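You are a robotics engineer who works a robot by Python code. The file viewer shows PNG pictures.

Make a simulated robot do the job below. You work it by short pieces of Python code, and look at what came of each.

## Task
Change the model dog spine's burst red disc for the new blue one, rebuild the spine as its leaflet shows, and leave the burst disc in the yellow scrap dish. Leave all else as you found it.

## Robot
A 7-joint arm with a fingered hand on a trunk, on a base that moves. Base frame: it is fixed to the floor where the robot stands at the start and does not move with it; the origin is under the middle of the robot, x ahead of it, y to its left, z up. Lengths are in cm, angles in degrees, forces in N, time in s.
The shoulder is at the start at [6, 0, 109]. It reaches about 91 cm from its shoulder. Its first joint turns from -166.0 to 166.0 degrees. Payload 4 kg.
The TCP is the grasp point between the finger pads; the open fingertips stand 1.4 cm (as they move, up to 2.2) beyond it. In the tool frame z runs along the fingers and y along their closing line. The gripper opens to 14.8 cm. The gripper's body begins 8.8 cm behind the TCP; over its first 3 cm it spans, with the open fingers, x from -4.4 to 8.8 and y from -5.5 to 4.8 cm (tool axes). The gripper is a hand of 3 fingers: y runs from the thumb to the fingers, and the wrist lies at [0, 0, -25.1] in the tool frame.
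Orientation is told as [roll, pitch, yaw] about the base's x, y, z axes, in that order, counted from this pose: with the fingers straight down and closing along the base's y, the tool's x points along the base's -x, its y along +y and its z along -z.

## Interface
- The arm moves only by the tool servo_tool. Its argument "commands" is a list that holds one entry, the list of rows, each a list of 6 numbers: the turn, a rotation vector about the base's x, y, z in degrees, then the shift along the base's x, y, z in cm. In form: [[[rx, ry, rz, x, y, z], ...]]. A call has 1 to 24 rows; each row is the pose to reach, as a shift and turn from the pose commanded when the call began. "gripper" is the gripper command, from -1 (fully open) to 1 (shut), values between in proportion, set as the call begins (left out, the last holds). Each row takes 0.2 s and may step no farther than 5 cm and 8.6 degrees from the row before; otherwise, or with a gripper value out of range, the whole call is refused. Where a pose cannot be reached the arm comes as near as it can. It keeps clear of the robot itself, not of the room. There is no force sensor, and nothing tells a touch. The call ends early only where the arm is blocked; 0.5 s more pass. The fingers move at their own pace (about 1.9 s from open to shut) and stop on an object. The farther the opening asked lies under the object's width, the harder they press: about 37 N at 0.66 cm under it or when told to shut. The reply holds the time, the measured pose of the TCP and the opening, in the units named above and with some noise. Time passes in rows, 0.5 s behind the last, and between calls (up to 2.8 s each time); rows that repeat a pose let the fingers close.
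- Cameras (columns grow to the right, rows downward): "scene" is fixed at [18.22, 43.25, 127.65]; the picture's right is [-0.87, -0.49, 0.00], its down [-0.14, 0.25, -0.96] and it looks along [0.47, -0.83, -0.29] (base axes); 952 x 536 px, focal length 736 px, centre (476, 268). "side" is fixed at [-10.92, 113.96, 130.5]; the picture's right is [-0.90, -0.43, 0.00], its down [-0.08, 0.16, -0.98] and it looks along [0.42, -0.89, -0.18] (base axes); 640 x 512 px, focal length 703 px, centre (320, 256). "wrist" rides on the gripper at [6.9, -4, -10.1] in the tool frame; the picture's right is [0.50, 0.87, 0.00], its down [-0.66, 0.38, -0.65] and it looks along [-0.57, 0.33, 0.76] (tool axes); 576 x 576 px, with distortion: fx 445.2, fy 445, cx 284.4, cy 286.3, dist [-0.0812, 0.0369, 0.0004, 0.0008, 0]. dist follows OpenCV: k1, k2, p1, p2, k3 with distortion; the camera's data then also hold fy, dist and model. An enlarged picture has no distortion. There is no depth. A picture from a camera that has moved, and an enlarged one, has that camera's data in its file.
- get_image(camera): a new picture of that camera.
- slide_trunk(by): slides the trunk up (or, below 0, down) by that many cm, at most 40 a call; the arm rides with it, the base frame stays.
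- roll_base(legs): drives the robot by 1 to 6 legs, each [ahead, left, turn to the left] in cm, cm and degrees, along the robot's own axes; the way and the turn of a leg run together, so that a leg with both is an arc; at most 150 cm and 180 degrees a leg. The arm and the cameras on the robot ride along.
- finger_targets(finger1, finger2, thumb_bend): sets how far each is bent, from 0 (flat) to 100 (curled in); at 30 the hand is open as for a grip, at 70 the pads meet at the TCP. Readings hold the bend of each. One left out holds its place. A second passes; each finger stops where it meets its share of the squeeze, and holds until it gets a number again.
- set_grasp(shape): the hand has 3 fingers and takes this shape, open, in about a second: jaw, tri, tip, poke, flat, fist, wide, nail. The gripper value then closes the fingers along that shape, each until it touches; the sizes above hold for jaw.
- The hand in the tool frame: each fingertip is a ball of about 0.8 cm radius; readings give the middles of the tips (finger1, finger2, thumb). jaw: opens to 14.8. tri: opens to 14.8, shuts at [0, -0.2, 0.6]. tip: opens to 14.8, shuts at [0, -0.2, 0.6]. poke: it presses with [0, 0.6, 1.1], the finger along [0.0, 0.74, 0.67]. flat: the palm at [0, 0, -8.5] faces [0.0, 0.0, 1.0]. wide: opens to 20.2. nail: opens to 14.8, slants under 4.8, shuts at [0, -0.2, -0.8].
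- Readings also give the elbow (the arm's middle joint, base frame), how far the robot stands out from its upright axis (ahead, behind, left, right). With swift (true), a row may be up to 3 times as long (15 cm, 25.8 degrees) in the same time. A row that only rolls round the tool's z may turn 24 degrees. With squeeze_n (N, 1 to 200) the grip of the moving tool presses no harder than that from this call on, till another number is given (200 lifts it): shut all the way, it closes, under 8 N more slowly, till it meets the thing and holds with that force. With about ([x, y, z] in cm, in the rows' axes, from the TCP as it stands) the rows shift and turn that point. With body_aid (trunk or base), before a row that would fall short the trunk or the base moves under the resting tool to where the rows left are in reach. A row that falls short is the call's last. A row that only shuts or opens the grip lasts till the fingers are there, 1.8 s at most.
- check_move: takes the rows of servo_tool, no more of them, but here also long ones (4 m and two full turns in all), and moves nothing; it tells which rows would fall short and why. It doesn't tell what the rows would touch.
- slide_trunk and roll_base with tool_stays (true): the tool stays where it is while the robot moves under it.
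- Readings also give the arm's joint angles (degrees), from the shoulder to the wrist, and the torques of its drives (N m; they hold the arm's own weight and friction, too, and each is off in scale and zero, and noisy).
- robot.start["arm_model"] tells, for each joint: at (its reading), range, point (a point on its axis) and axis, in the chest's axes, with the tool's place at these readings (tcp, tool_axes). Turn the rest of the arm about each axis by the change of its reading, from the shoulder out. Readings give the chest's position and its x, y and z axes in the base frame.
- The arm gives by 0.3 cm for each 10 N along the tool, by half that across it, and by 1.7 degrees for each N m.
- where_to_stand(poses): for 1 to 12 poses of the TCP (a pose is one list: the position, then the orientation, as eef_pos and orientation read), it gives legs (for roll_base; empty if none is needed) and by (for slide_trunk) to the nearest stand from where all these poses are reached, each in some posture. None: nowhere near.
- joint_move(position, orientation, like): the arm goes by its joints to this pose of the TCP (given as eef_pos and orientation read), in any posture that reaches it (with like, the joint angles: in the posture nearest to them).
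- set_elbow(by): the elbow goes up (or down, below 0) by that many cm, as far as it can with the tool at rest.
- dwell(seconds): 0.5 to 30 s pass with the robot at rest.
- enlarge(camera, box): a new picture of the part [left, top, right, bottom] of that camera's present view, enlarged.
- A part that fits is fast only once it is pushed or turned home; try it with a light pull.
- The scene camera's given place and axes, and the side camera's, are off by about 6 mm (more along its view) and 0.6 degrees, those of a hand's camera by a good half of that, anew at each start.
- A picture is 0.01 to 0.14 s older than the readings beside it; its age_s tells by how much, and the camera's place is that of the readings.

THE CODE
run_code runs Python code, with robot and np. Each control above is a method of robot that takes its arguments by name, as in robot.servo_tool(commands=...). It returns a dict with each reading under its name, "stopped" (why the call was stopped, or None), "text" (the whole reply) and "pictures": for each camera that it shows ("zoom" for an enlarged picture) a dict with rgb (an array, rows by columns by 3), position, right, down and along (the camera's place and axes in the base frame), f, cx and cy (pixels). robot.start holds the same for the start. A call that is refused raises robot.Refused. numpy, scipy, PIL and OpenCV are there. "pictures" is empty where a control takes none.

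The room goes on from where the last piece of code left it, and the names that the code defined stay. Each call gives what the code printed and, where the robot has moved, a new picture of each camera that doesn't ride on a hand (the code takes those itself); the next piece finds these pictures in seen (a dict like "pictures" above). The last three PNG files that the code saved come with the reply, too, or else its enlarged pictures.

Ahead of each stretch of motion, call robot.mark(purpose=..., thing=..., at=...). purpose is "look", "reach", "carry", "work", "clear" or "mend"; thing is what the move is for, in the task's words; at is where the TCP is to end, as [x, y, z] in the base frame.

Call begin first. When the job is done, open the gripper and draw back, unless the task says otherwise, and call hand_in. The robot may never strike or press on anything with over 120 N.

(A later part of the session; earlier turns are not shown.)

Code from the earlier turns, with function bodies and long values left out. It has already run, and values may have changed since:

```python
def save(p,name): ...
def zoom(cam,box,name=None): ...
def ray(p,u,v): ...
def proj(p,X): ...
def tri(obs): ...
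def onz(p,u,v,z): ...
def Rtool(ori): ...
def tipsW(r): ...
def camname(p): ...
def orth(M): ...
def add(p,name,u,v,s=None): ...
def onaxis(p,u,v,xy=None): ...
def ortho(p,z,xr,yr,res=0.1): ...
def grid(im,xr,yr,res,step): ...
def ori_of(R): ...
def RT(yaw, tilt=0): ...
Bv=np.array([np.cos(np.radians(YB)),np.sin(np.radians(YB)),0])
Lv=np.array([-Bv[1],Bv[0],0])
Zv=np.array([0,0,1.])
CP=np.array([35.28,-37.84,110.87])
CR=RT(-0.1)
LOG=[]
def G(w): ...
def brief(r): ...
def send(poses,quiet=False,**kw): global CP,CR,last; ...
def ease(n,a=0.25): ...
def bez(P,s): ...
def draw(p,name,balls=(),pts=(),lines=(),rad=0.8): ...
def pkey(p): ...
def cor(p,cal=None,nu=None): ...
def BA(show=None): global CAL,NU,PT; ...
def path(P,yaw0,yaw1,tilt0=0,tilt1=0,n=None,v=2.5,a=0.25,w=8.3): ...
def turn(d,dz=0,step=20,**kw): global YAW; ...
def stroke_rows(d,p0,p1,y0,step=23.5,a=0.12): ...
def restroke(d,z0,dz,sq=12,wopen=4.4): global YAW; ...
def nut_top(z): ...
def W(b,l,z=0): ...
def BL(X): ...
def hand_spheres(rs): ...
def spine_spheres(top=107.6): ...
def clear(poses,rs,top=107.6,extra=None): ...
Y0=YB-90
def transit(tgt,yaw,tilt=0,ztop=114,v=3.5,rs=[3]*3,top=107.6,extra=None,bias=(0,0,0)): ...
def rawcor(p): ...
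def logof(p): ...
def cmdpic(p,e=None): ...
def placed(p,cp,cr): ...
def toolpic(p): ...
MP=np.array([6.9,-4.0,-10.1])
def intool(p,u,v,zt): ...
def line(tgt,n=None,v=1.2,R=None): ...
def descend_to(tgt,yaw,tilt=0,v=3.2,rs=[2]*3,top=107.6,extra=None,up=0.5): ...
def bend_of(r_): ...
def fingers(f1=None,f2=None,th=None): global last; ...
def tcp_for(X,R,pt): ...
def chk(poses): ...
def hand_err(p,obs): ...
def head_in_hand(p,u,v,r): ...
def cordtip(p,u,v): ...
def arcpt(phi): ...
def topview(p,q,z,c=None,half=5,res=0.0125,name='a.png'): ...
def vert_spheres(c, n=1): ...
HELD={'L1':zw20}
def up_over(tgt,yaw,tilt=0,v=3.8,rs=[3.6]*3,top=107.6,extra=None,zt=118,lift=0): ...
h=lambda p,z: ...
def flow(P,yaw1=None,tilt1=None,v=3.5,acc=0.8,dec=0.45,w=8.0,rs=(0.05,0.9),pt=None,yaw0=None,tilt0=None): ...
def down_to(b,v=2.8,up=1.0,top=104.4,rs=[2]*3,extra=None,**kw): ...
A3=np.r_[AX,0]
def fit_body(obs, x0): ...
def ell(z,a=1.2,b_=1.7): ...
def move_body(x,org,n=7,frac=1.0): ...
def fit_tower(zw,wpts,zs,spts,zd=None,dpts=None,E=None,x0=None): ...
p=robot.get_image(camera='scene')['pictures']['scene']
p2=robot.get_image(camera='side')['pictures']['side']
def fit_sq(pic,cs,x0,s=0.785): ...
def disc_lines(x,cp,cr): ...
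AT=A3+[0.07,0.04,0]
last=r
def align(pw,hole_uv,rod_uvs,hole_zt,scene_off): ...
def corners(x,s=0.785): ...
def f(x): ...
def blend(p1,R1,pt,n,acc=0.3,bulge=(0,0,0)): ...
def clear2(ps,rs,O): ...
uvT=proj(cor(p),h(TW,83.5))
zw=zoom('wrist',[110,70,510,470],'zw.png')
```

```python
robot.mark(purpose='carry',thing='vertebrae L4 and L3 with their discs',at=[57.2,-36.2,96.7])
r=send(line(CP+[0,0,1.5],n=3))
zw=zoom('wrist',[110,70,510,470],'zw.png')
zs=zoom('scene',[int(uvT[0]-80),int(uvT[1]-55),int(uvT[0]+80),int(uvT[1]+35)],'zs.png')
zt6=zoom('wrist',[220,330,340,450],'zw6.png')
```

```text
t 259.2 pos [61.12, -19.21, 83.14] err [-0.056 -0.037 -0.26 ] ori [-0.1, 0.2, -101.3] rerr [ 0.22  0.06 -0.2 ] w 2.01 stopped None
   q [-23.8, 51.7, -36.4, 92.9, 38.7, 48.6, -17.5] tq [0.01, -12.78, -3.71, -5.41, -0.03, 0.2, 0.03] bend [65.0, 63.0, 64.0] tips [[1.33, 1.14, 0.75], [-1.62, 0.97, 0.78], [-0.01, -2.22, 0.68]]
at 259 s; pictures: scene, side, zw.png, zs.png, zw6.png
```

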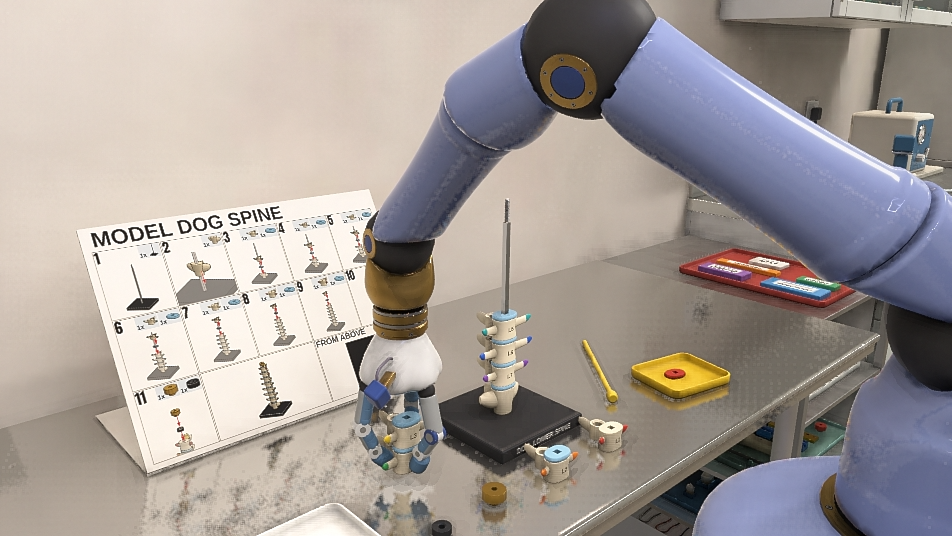

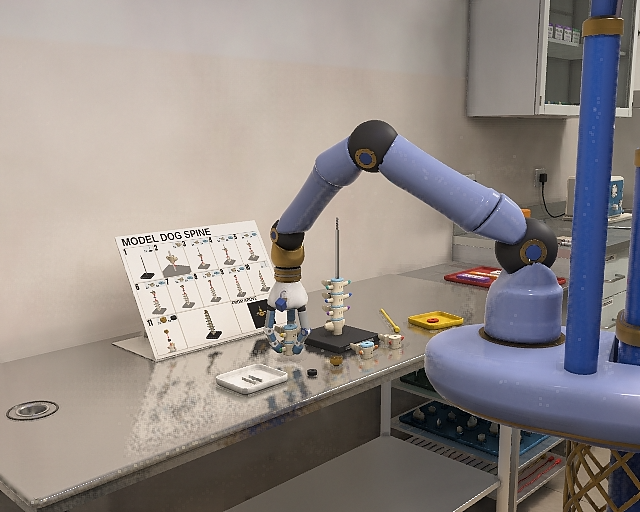

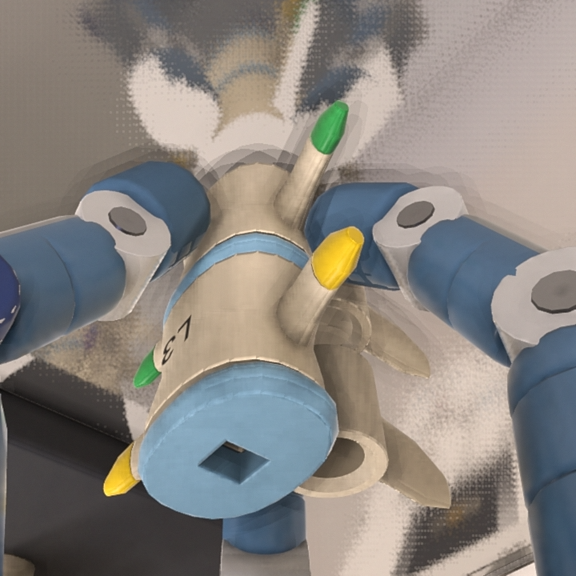

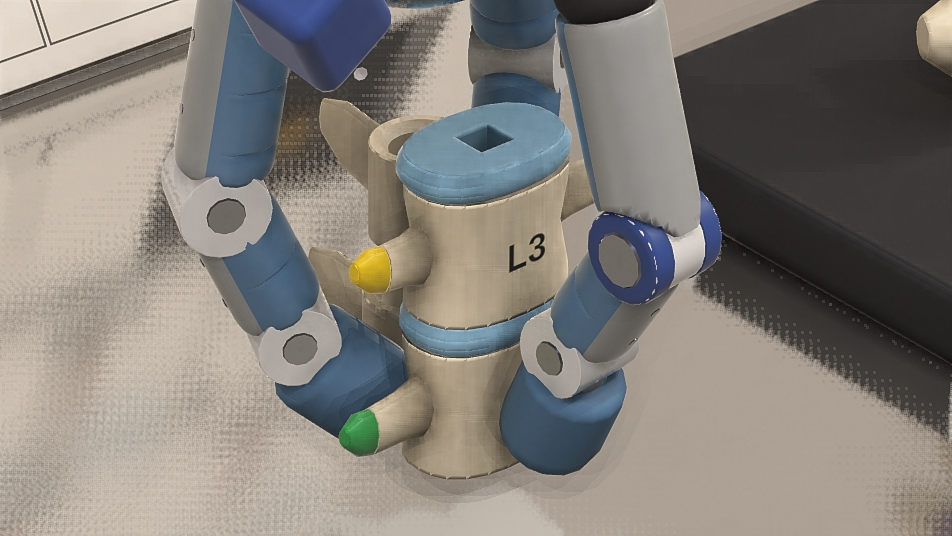

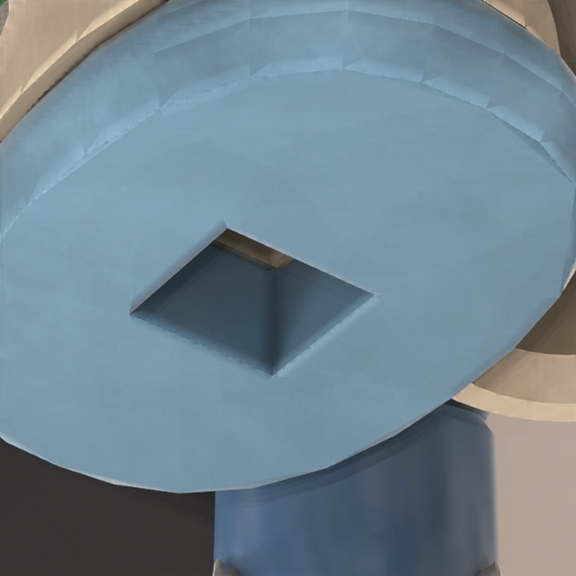

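```python
xt=fit_sq(zt6,[(223,222),(379,295),(273,377),(129,315)],[0,-0.4,-4.4,0,0,0])
Et=np.array([-0.06,-0.17,-0.1])
x,Rb=fit_tower(zw,{'L4l':(340,103),'L3l':(354,231),'L3r':(107,492),'top':(233,462)},zs,{'L4l':(346,437),'L3l':(355,272),'top':(484,138)},E=Et,x0=CP-[0,0,1.9])
print('origin in tool',CR.T@(x[:3]-CP-Et),'axis in tool',CR.T@Rb@Zv,'top in tool',CR.T@(x[:3]+Rb@Zv*6.4-CP-Et))
qw=placed(zw,CP+Et,CR)
topview(zw,qw,x[2],c=BL(x[:3])[:2],half=3,res=0.01,name='b.png')
topview(zs,cor(zs),x[2],c=BL(x[:3])[:2],half=3,res=0.01,name='c.png')
```

```text
[-0.   -0.53 -4.44 -2.16  0.35  4.74] 2.18
origin [-2.209 17.614 81.405] turn [0.596 2.27  3.041] sd [0.073 0.066 0.037 0.4   0.795 0.356]
[ 3. -2.] [1. 1.] [0. 1.] [-1.  2.] [2. 0.] [2. 2.] [1. 2.] 
origin in tool [ 0.129 -0.804  1.895] axis in tool [-0.014  0.038 -0.999] top in tool [ 0.036 -0.559 -4.5  ]
at 259 s; pictures: b.png, c.png
```

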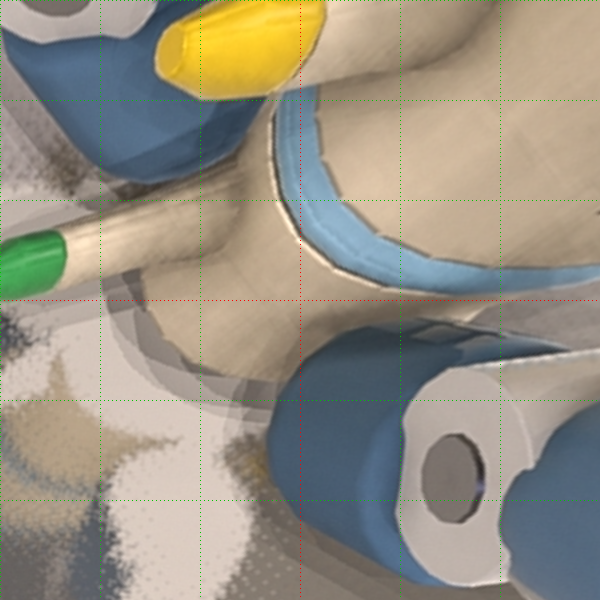

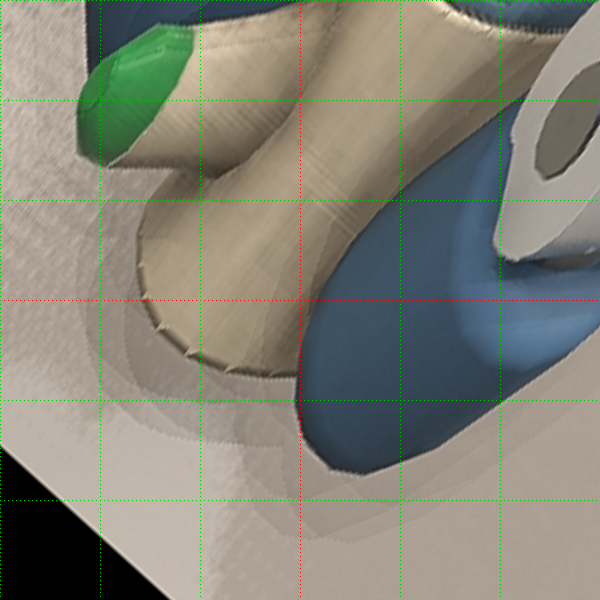

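```python
HELD['tower']=zw
BOT=np.array([0.07,-0.40,1.9]);YT=Y0+3.3;RTW=RT(YT,-1)
EU=np.array([-0.01,-0.29,0.03])
b=tcp_for(AT+[0,0,110.22+0.7],RTW,BOT)-EU;print(b)
a=CP.copy()
P=[a,h(a,92),h(a-1*Bv,104),h(a+(b-a)*0.25,116),h(a+(b-a)*0.9,118),h(b,116.5),h(b,114.5),b]
ps=flow(P,yaw1=YT,tilt1=-1,v=3.2,acc=0.5,dec=0.3)
tw=np.array([np.r_[BOT+[x_,y_,-z_],r_] for z_ in(1.3,4.5) for x_,y_,r_ in((0,0,1.9),(0,2,1.3),(0,3.8,0.9),(2.6,-0.3,0.8),(-2.6,-0.3,0.8),(3.7,-0.5,0.8),(-3.7,-0.5,0.8))])
clear(ps,[1.8,1.8,2.2],95.4,tw)
for pp,R in ps: print(np.round(BL(pp)-np.r_[BL(AT)[:2],0],1),end=' ')
chk(ps[:24]);print(len(ps))
```

```text
[ 57.306 -36.311 112.783]
clear spine [7.7 7.8 7.7 7.7 7.5 7.9 7.8 8.5 9.  7.9 6.9 5.7 4.4 3.7 3.7 3.7 2.9 2.  1.1 0.5 0.1] min over table 1.46
[-1.4 17.7 84. ] [-1.5 17.7 85. ] [-1.5 17.7 86.5] [-1.5 17.6 88.5] [-1.6 17.5 91. ] [-1.6 17.2 94. ] [-1.6 16.7 97.1] [ -1.6  15.9 100.1] [ -1.5  15.  103.1] [ -1.3  13.7 106. ] [ -1.1  12.1 108.7] [ -0.9  10.3 111. ] [ -0.7   8.4 112.9] [ -0.4   6.5 114.3] [ -0.2   4.6 115.2] [  0.    2.9 115.6] [  0.2   1.4 115.4] [  0.3   0.5 114.6] [  0.3   0.3 113.8] [  0.4   0.2 113.1] [  0.4   0.2 112.8] every row is in reach
fingertips at the last pose, as now bent (base frame): [[58.8, -35.4, 112.0], [57.9, -38.2, 111.9], [55.2, -35.8, 112.1]]
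21
at 259 s; pictures: scene, side
```

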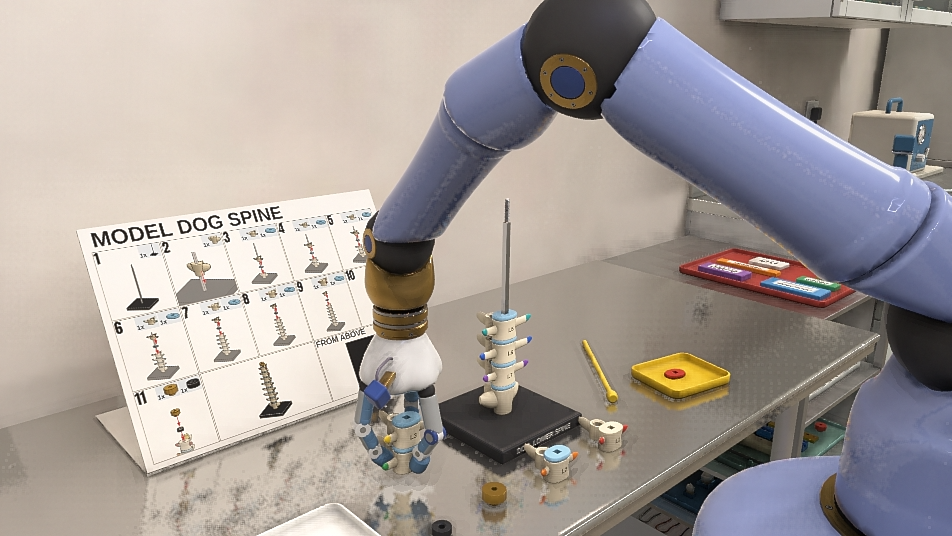

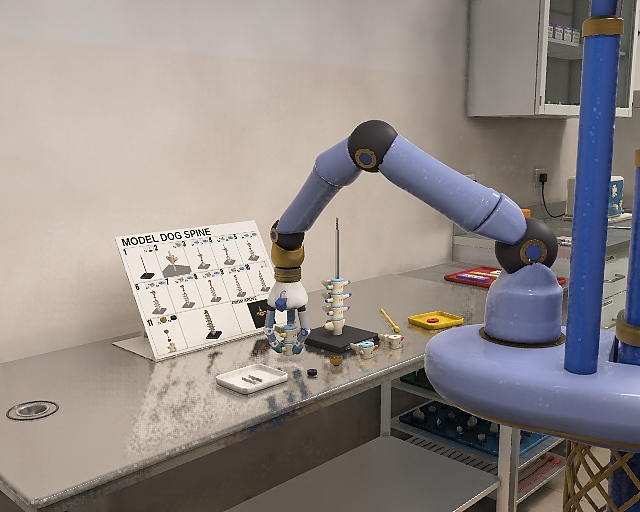

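```python
r=send(ps);YAW=YT;TILT=-1
zw=zoom('wrist',[110,70,510,470],'zw.png')
uv3=proj(cor(p),A3+[0,0,112.5]);uv4=proj(cor(p2),A3+[0,0,112.5])
zs=zoom('scene',[int(uv3[0]-85),int(uv3[1]-50),int(uv3[0]+85),int(uv3[1]+46)],'zs.png')
zr=zoom('wrist',[220,130,340,250],'zr.png')
```

```text
t 263.6 pos [57.37, -36.56, 112.79] err [ 0.064 -0.249  0.007] ori [-1.3, -0.1, -105.1] rerr [-0.02  0.32  0.2 ] w 2.01 stopped None
   q [-8.3, 33.7, -49.9, 69.2, 24.5, 88.8, -22.3] tq [-0.06, -10.66, -3.08, -6.73, -0.04, 0.03, -0.01] bend [65.0, 63.0, 64.0] tips [[1.33, 1.14, 0.75], [-1.62, 0.97, 0.78], [-0.01, -2.11, 0.66]]
at 264 s; pictures: scene, side, zw.png, zs.png, zr.png
```

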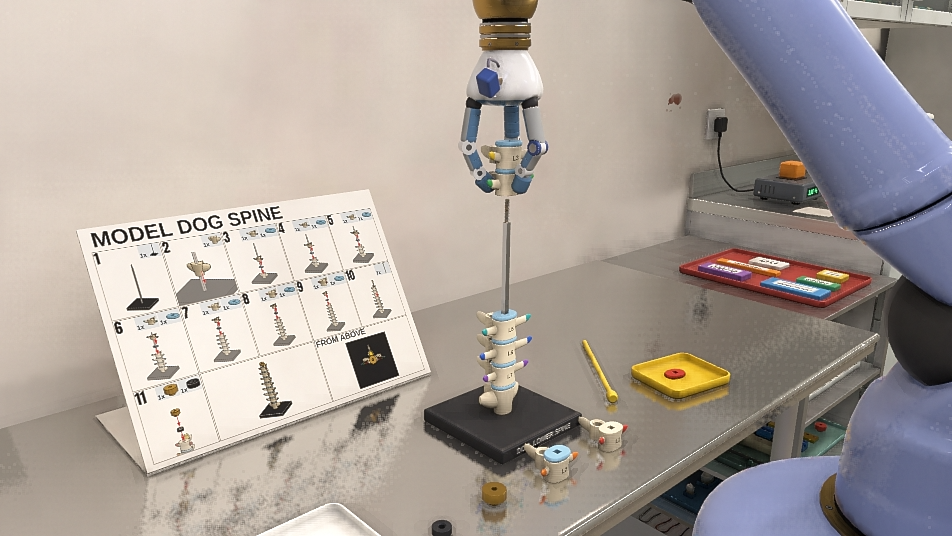

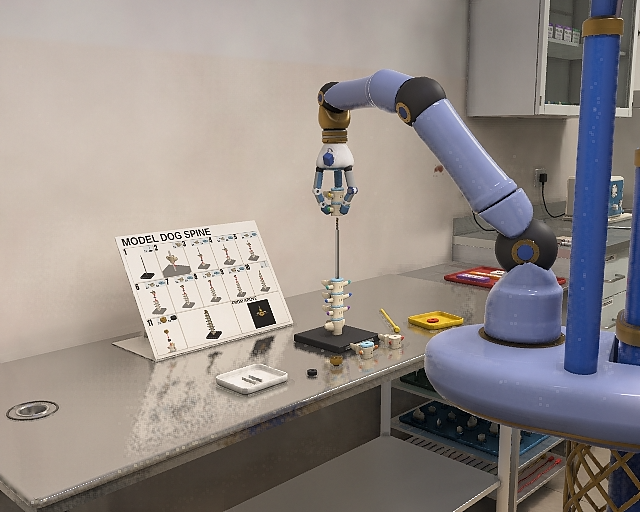

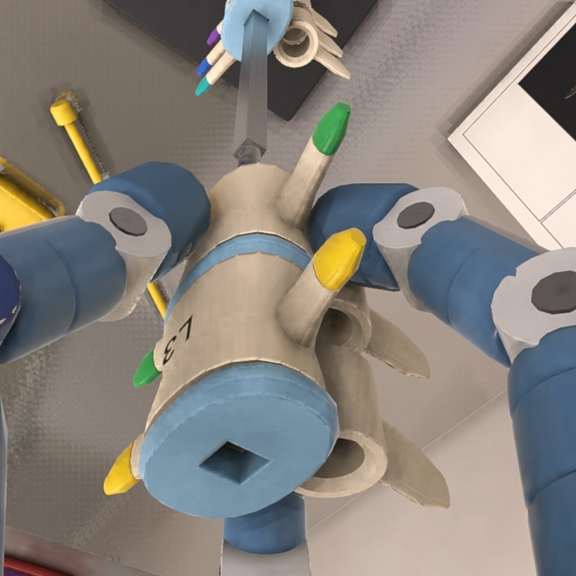

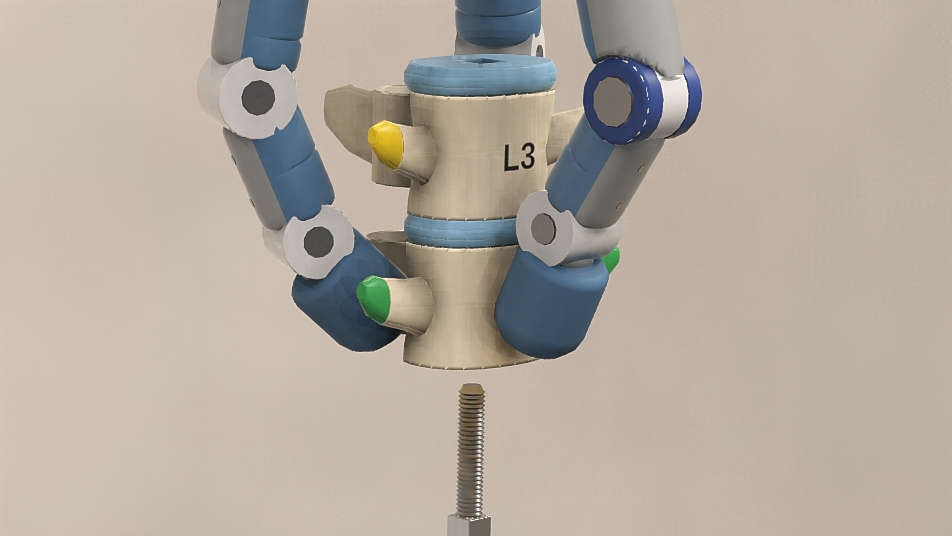

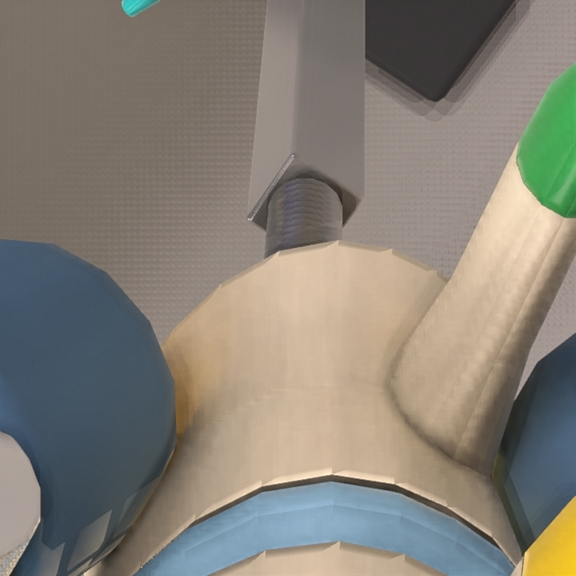

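```python
e=hand_err(zr,[(AT+[0,0,107.28],306,208.5)]);print(e)
for dz in (0,0.06):
    S=intool(zr,306,208.5,CP[2]+dz-107.28);dn=CR.T@np.array([0,0,-1.])
    print('rod at L4 bottom level',(S+dn*(1.9-S[2])).round(2),' at top',(S+dn*(-4.5-S[2])).round(2))
C=np.array([intool(zr,u,v,5.5) for u,v in[(248,218),(293,154),(364,199)]]);d=np.diff(C,axis=0);print(np.degrees(np.arctan2(d[:,1],d[:,0])),np.linalg.norm(d,axis=1))
qw=placed(zw,CP+e,CR);zb=(CP+e+CR@BOT)[2]
topview(zr,placed(zr,CP+e,CR),zb,c=BL(AT)[:2],half=2,res=0.007,name='b.png')
```

```text
[ 0.02  -0.326 -0.079]
rod at L4 bottom level [ 0.07 -0.42  1.9 ]  at top [ 0.07 -0.53 -4.5 ]
rod at L4 bottom level [ 0.04 -0.4   1.9 ]  at top [ 0.04 -0.51 -4.5 ]
[ 3.764 94.098] [0.65  0.674]
at 264 s; pictures: b.png
```

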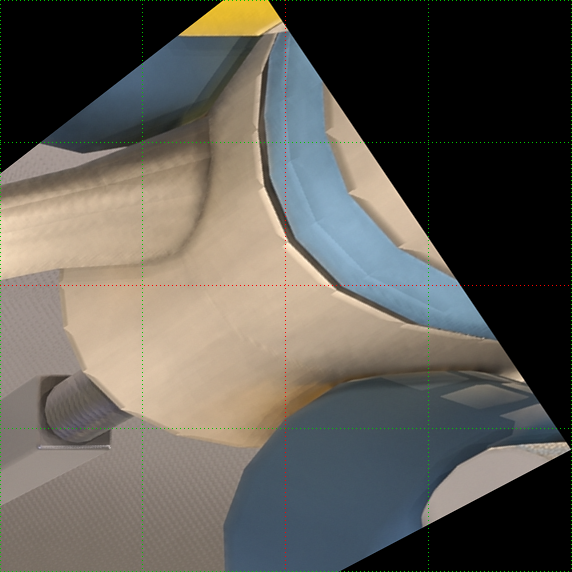

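```python
a=CP.copy();b=CP+0.08*Lv+0.01*Bv
ps=[(h(b,a[2]-d),CR) for d in (0.3,0.8,1.4,2.1,2.7,3.1)]
r=send(ps)
zw=zoom('wrist',[110,70,510,470],'zw.png')
uv3=proj(cor(p),A3+[0,0,109.5])
zs=zoom('scene',[int(uv3[0]-85),int(uv3[1]-50),int(uv3[0]+85),int(uv3[1]+46)],'zs.png')
zr=zoom('wrist',[220,130,340,250],'zr.png')
```

```text
t 265.1 pos [57.29, -36.23, 109.81] err [-0.051  0.009  0.127] ori [-1.2, -0.1, -105.1] rerr [-0.04  0.22  0.2 ] w 2.01 stopped None
   q [-10.2, 34.2, -50.7, 74.4, 25.3, 84.0, -23.4] tq [-0.17, -10.99, -3.31, -6.72, -0.09, 0.01, 0.02] bend [65.0, 63.0, 64.0] tips [[1.33, 1.14, 0.75], [-1.62, 0.97, 0.78], [-0.01, -2.11, 0.66]]
at 265 s; pictures: scene, side, zw.png, zs.png, zr.png
```

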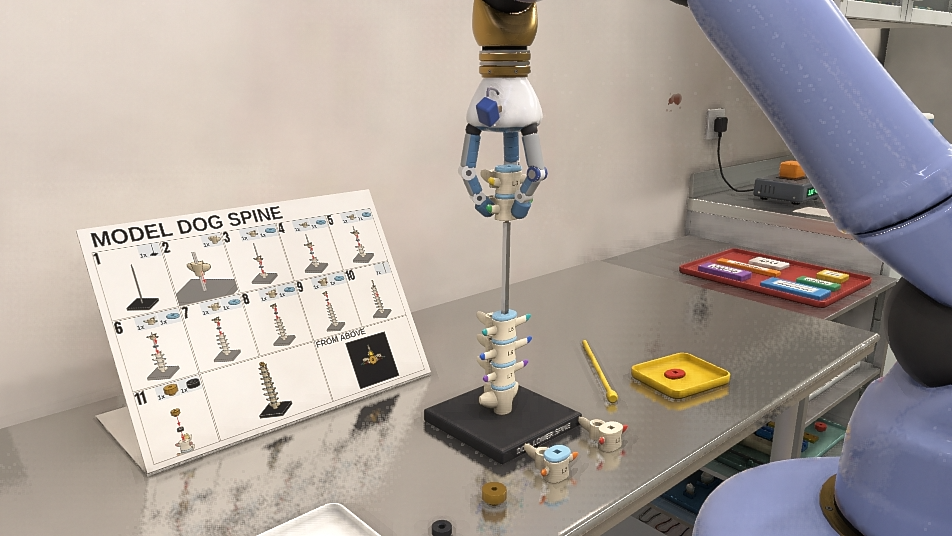

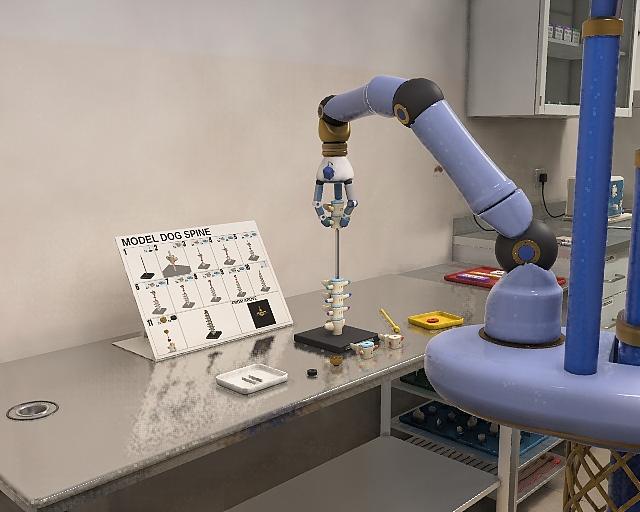

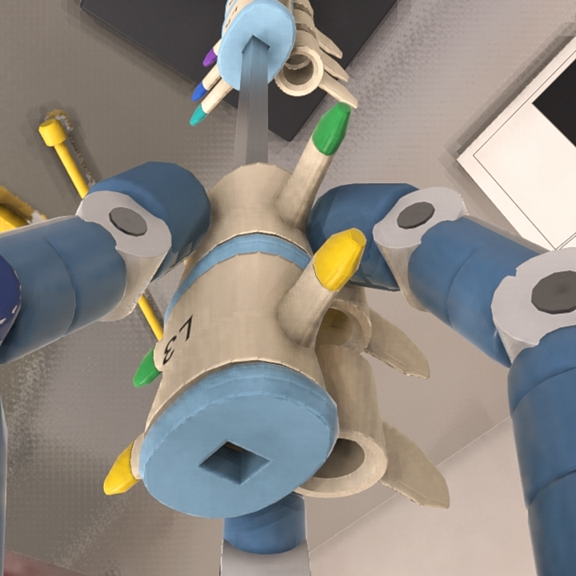

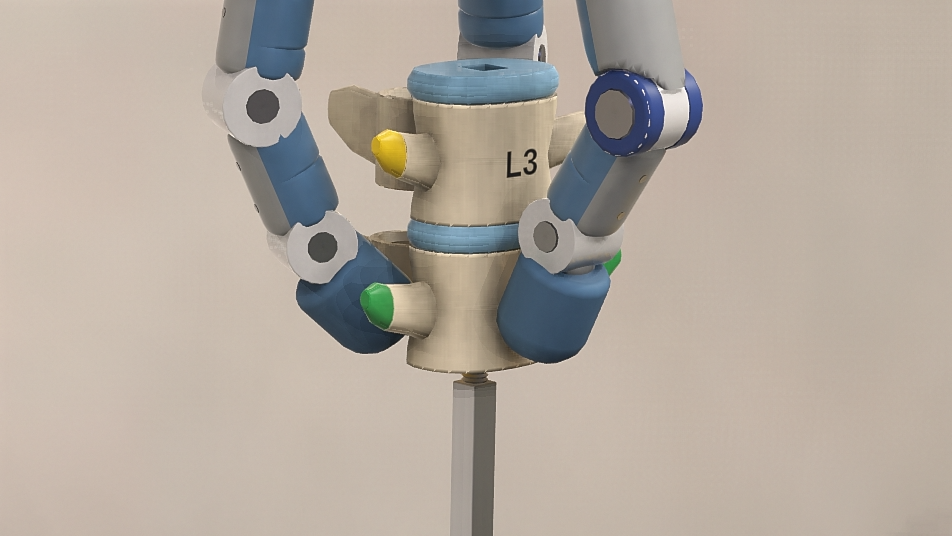

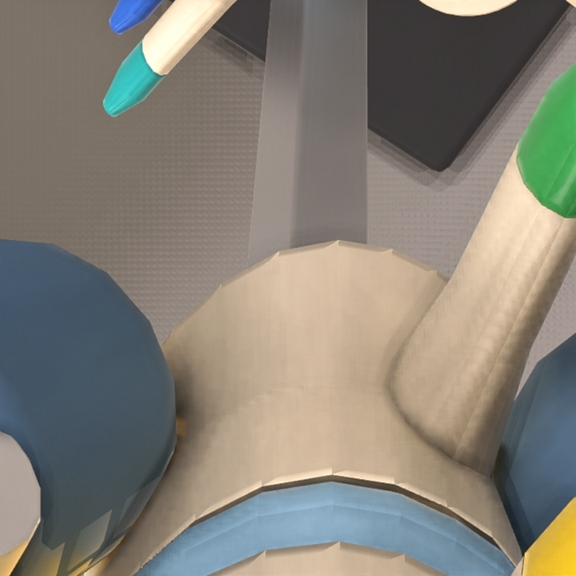

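```python
X5=AT+[0,0,95.43]
z5=zoom('wrist',[240,60,336,156],'z5.png')
print(LOG[-2][0],LOG[-1][0])
def rod_at(pic,u,v,X,cpz,zt):
    o,d=ray(toolpic(pic),u,v);dn=CR.T@np.array([0,0,-1.]);t=((cpz-X[2])-o@dn)/(d@dn);S=o+t*d;return (S+dn*(zt-S[2])/dn[2]).round(3)
print('before',rod_at(zw,256,21,X5,112.75,1.9),'now',rod_at(zw,255,45,X5,109.72,1.9))
print(zw['position']-(CP+CR@MP),zr['position']-(CP+CR@MP))
```

```text
[ 57.306 -36.311 112.783] [ 57.341 -36.239 109.683]
before [ 0.15  -0.447  1.9  ] now [ 0.137 -0.436  1.9  ]
[-0.024 -0.256  0.189] [-0.024 -0.256  0.189]
at 265 s; pictures: z5.png
```

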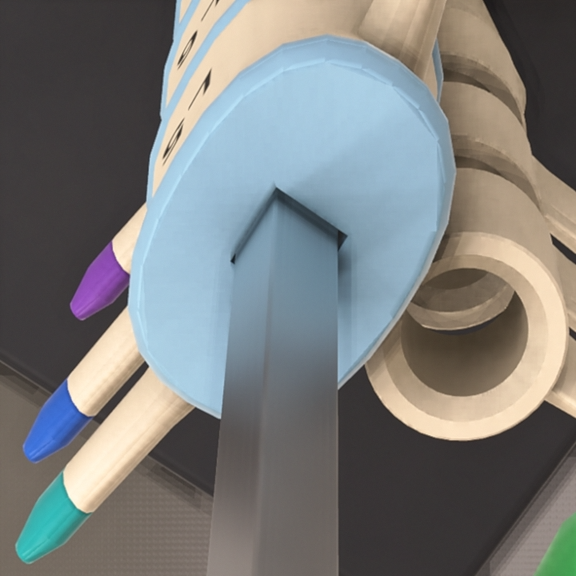

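```python
a=CP.copy();b=CP+0.05*Lv+0.04*Bv
ps=[(h(b,a[2]-d),CR) for d in (0.2,0.5,0.8,1.15,1.5)]
r=send(ps)
zw=zoom('wrist',[110,70,510,470],'zw.png')
uv3=proj(cor(p),A3+[0,0,108.5])
zs=zoom('scene',[int(uv3[0]-85),int(uv3[1]-50),int(uv3[0]+85),int(uv3[1]+46)],'zs.png')
zr=zoom('wrist',[220,130,340,250],'zr.png')
```

```text
t 266.6 pos [57.5, -36.33, 108.27] err [ 0.105 -0.126  0.087] ori [-1.2, -0.1, -105.1] rerr [-0.04  0.22  0.2 ] w 2.14 stopped None
   q [-10.1, 34.9, -50.1, 76.3, 25.7, 81.6, -23.7] tq [0.26, -10.5, -2.98, -6.74, -0.05, 0.61, -0.03] bend [65.0, 64.0, 60.0] tips [[1.3, 1.03, 0.61], [-1.61, 0.8, 0.68], [0.05, -2.41, 0.48]]
at 267 s; pictures: scene, side, zw.png, zs.png, zr.png
```

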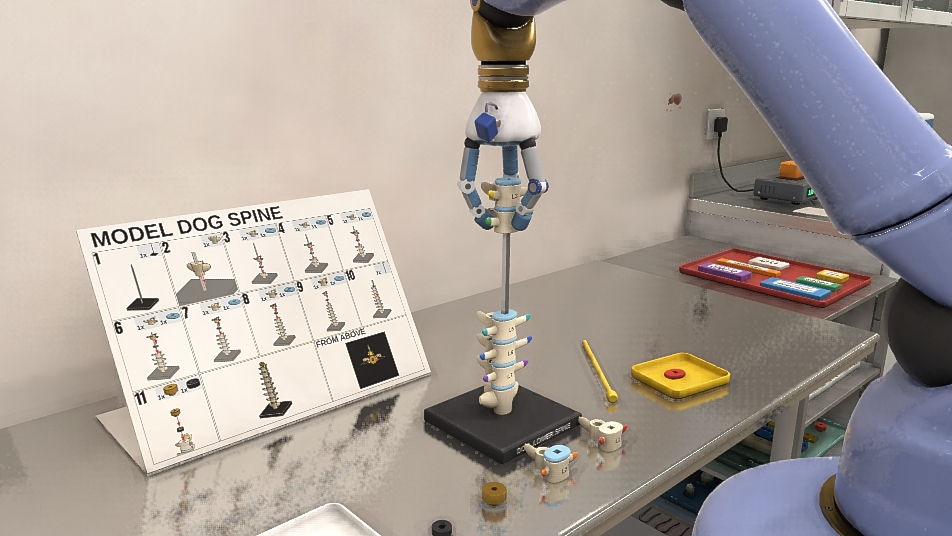

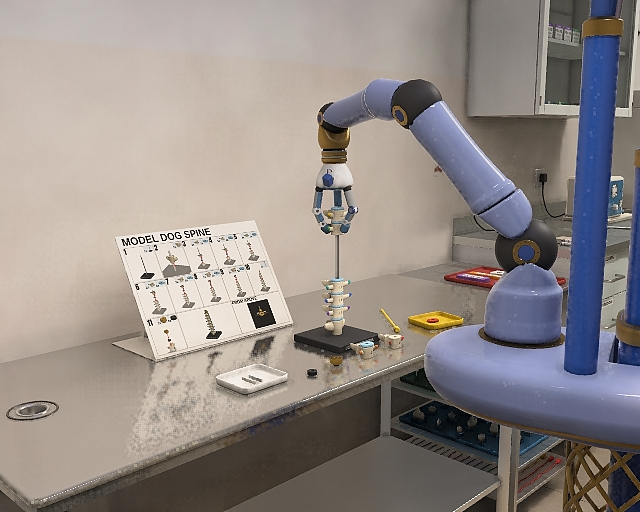

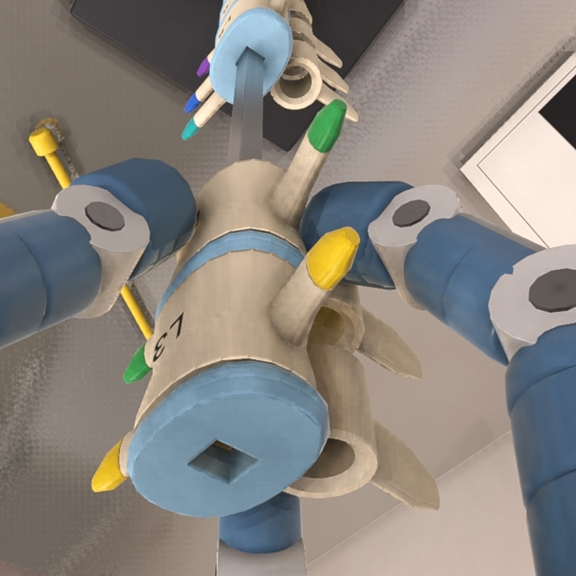

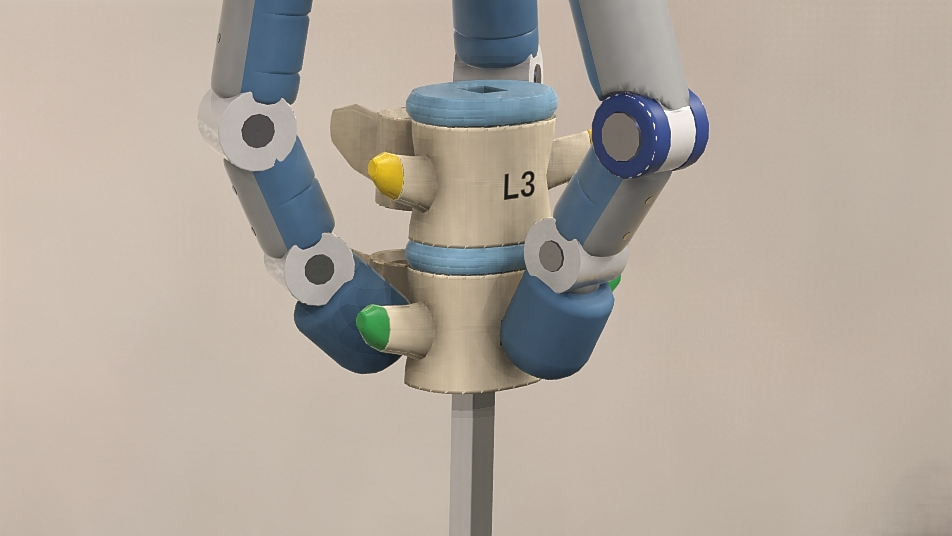

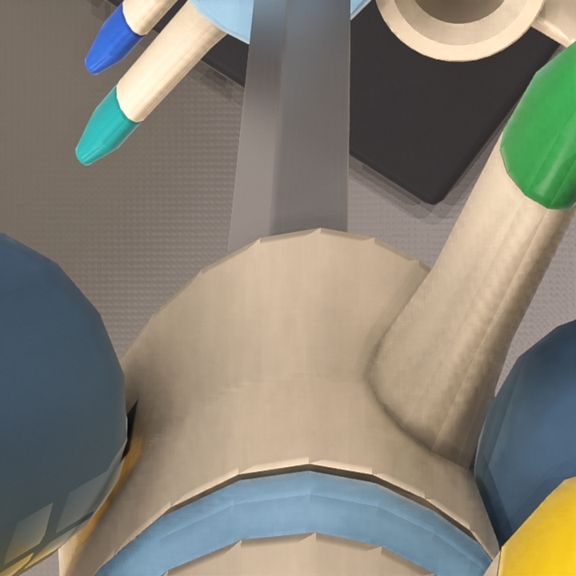

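```python
q=cor(zs);print('rod expected u at v',proj(q,AT+[0,0,105.5]),proj(q,AT+[0,0,103.5]))
a=CP.copy();b=CP-0.12*Bv
ps=[(h(b,a[2]-d),CR) for d in (0.3,0.8,1.4,2.0,2.6)]
r=send(ps)
zw=zoom('wrist',[110,70,510,470],'zw.png')
uv3=proj(cor(p),A3+[0,0,106.5])
zs=zoom('scene',[int(uv3[0]-85),int(uv3[1]-50),int(uv3[0]+85),int(uv3[1]+46)],'zs.png')
q=cor(zs);print('rod expected u at v',proj(q,AT+[0,0,102.5]))
```

```text
rod expected u at v [473.173 412.425] [471.299 499.811]
t 267.9 pos [57.3, -36.27, 105.42] err [ 0.019 -0.104 -0.163] ori [-1.2, -0.1, -105.1] rerr [-0.04  0.22  0.2 ] w 2.04 stopped None
   q [-10.4, 35.5, -49.2, 80.2, 26.2, 77.3, -24.5] tq [-0.11, -11.2, -3.43, -6.59, -0.01, 0.04, -0.06] bend [65.0, 63.0, 63.0] tips [[1.31, 1.25, 0.77], [-1.66, 0.96, 0.82], [0.02, -2.23, 0.59]]
rod expected u at v [470.371 459.397]
at 268 s; pictures: scene, side, zw.png, zs.png
```

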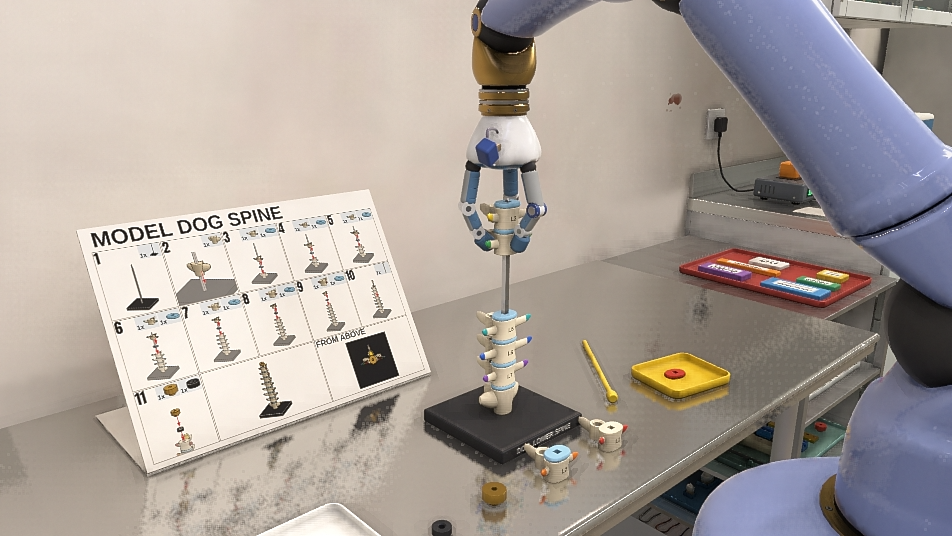

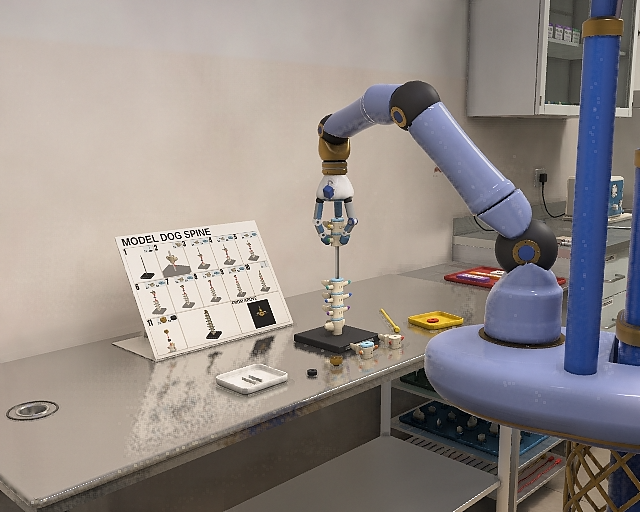

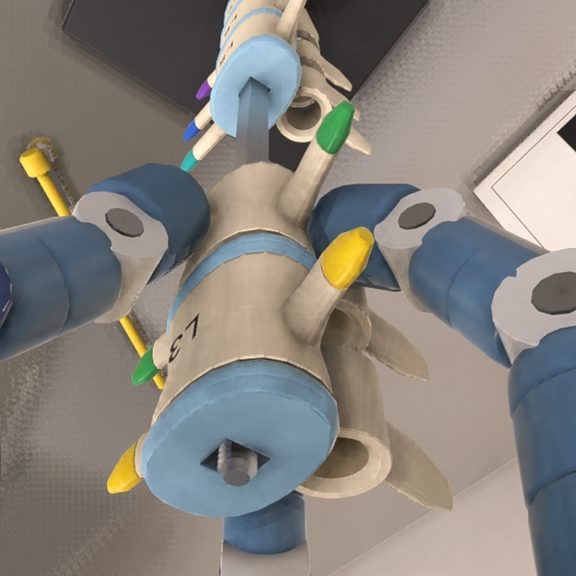

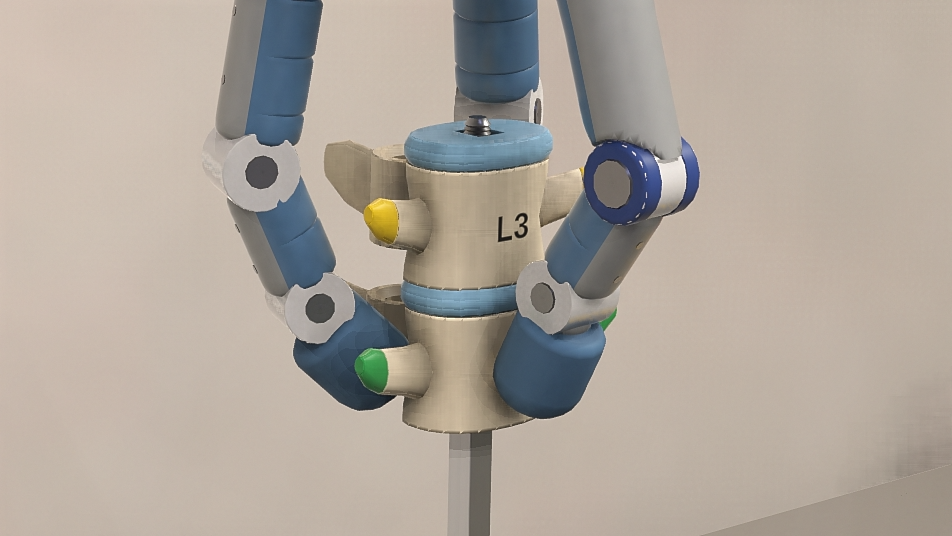

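```python
a=CP.copy()
ps=[(h(a,z),CR) for z in (105.2,104.4,103.6,103.0,102.65,102.45)]
r=send(ps)
zw=zoom('wrist',[110,70,510,470],'zw.png')
uv3=proj(cor(p),A3+[0,0,105.5])
zs=zoom('scene',[int(uv3[0]-100),int(uv3[1]-60),int(uv3[0]+100),int(uv3[1]+53)],'zs.png')
```

```text
t 269.4 pos [57.42, -36.33, 102.32] err [ 0.139 -0.164 -0.13 ] ori [-1.2, -0.1, -105.1] rerr [-0.04  0.22  0.2 ] w 2.04 stopped None
   q [-11.0, 37.4, -49.3, 83.5, 28.2, 73.2, -26.0] tq [0.04, -11.02, -3.19, -6.31, 0.04, 0.03, -0.05] bend [65.0, 63.0, 63.0] tips [[1.29, 1.16, 0.69], [-1.66, 0.96, 0.82], [0.02, -2.23, 0.59]]
at 269 s; pictures: scene, side, zw.png, zs.png
```

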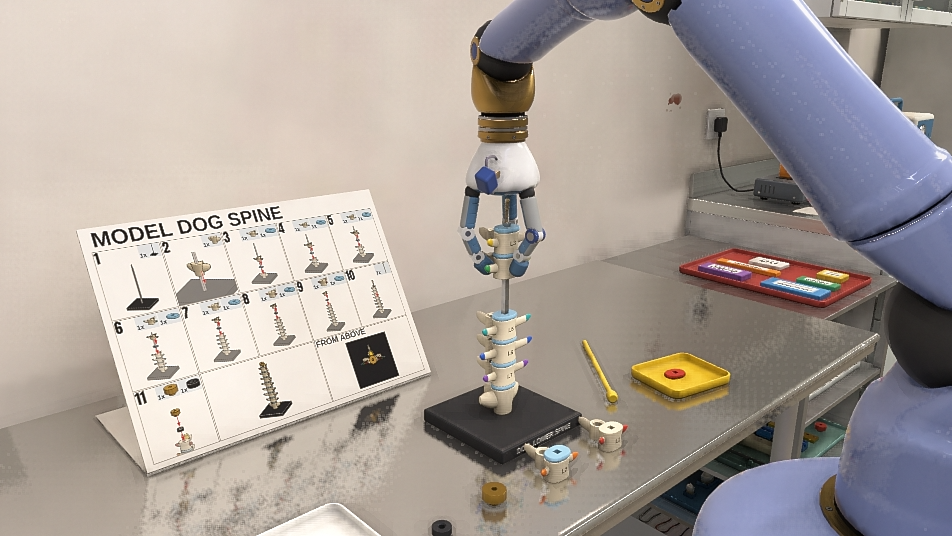

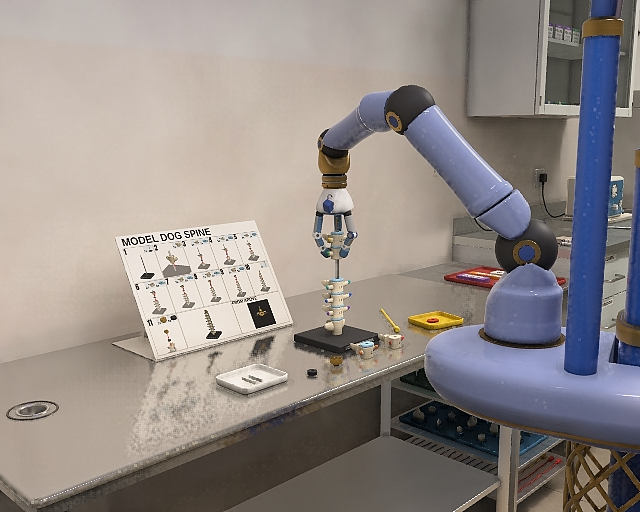

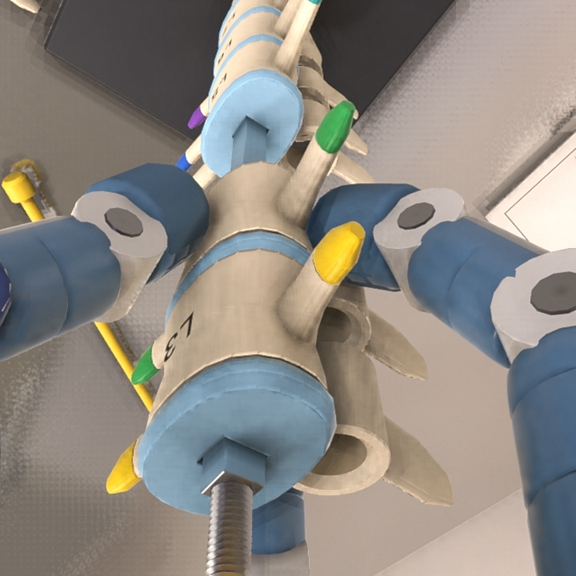

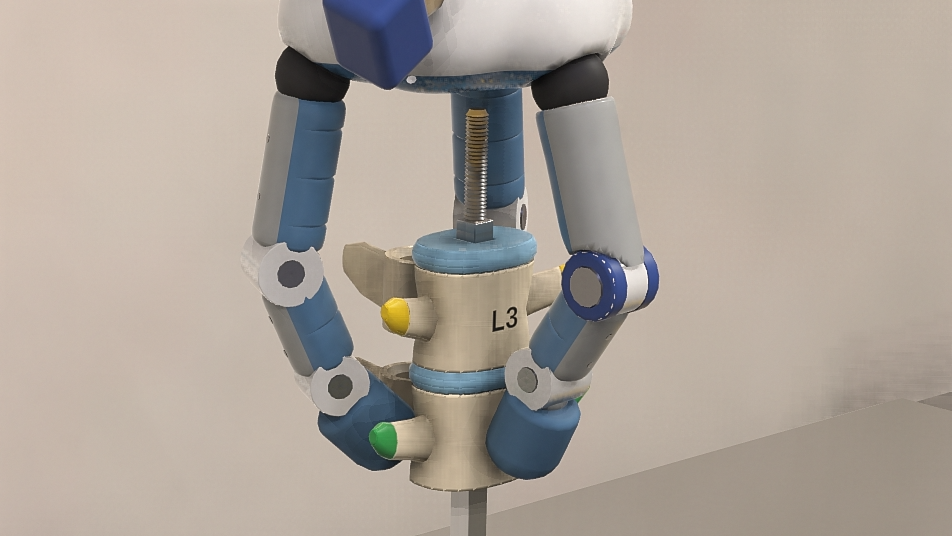

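```python
r=fingers(th=43)
zw=zoom('wrist',[110,70,510,470],'zw.png')
zs=zoom('scene',[int(uv3[0]-100),int(uv3[1]-60),int(uv3[0]+100),int(uv3[1]+53)],'zs.png')
PN=np.array(last['fingertips'])[:2].mean(0);print(PN,BL(CP+CR@PN-A3))
```

```text
t 270.5 pos [57.45, -36.26, 102.33] err [ 0.169 -0.094 -0.12 ] ori [-1.2, -0.1, -105.1] rerr [-0.04  0.22  0.2 ] w 3.98 stopped None
   q [-10.9, 37.4, -49.3, 83.4, 28.2, 73.2, -26.0] tq [0.03, -11.22, -3.43, -5.64, -0.19, 1.08, -0.04] bend [65.0, 64.0, 55.0] tips [[1.37, 0.93, 0.72], [-1.66, 0.97, 0.62], [-0.02, -4.31, 0.77]]
[-0.145  0.95   0.67 ] [  1.282   0.333 101.764]
at 270 s; pictures: scene, side, zw.png, zs.png
```

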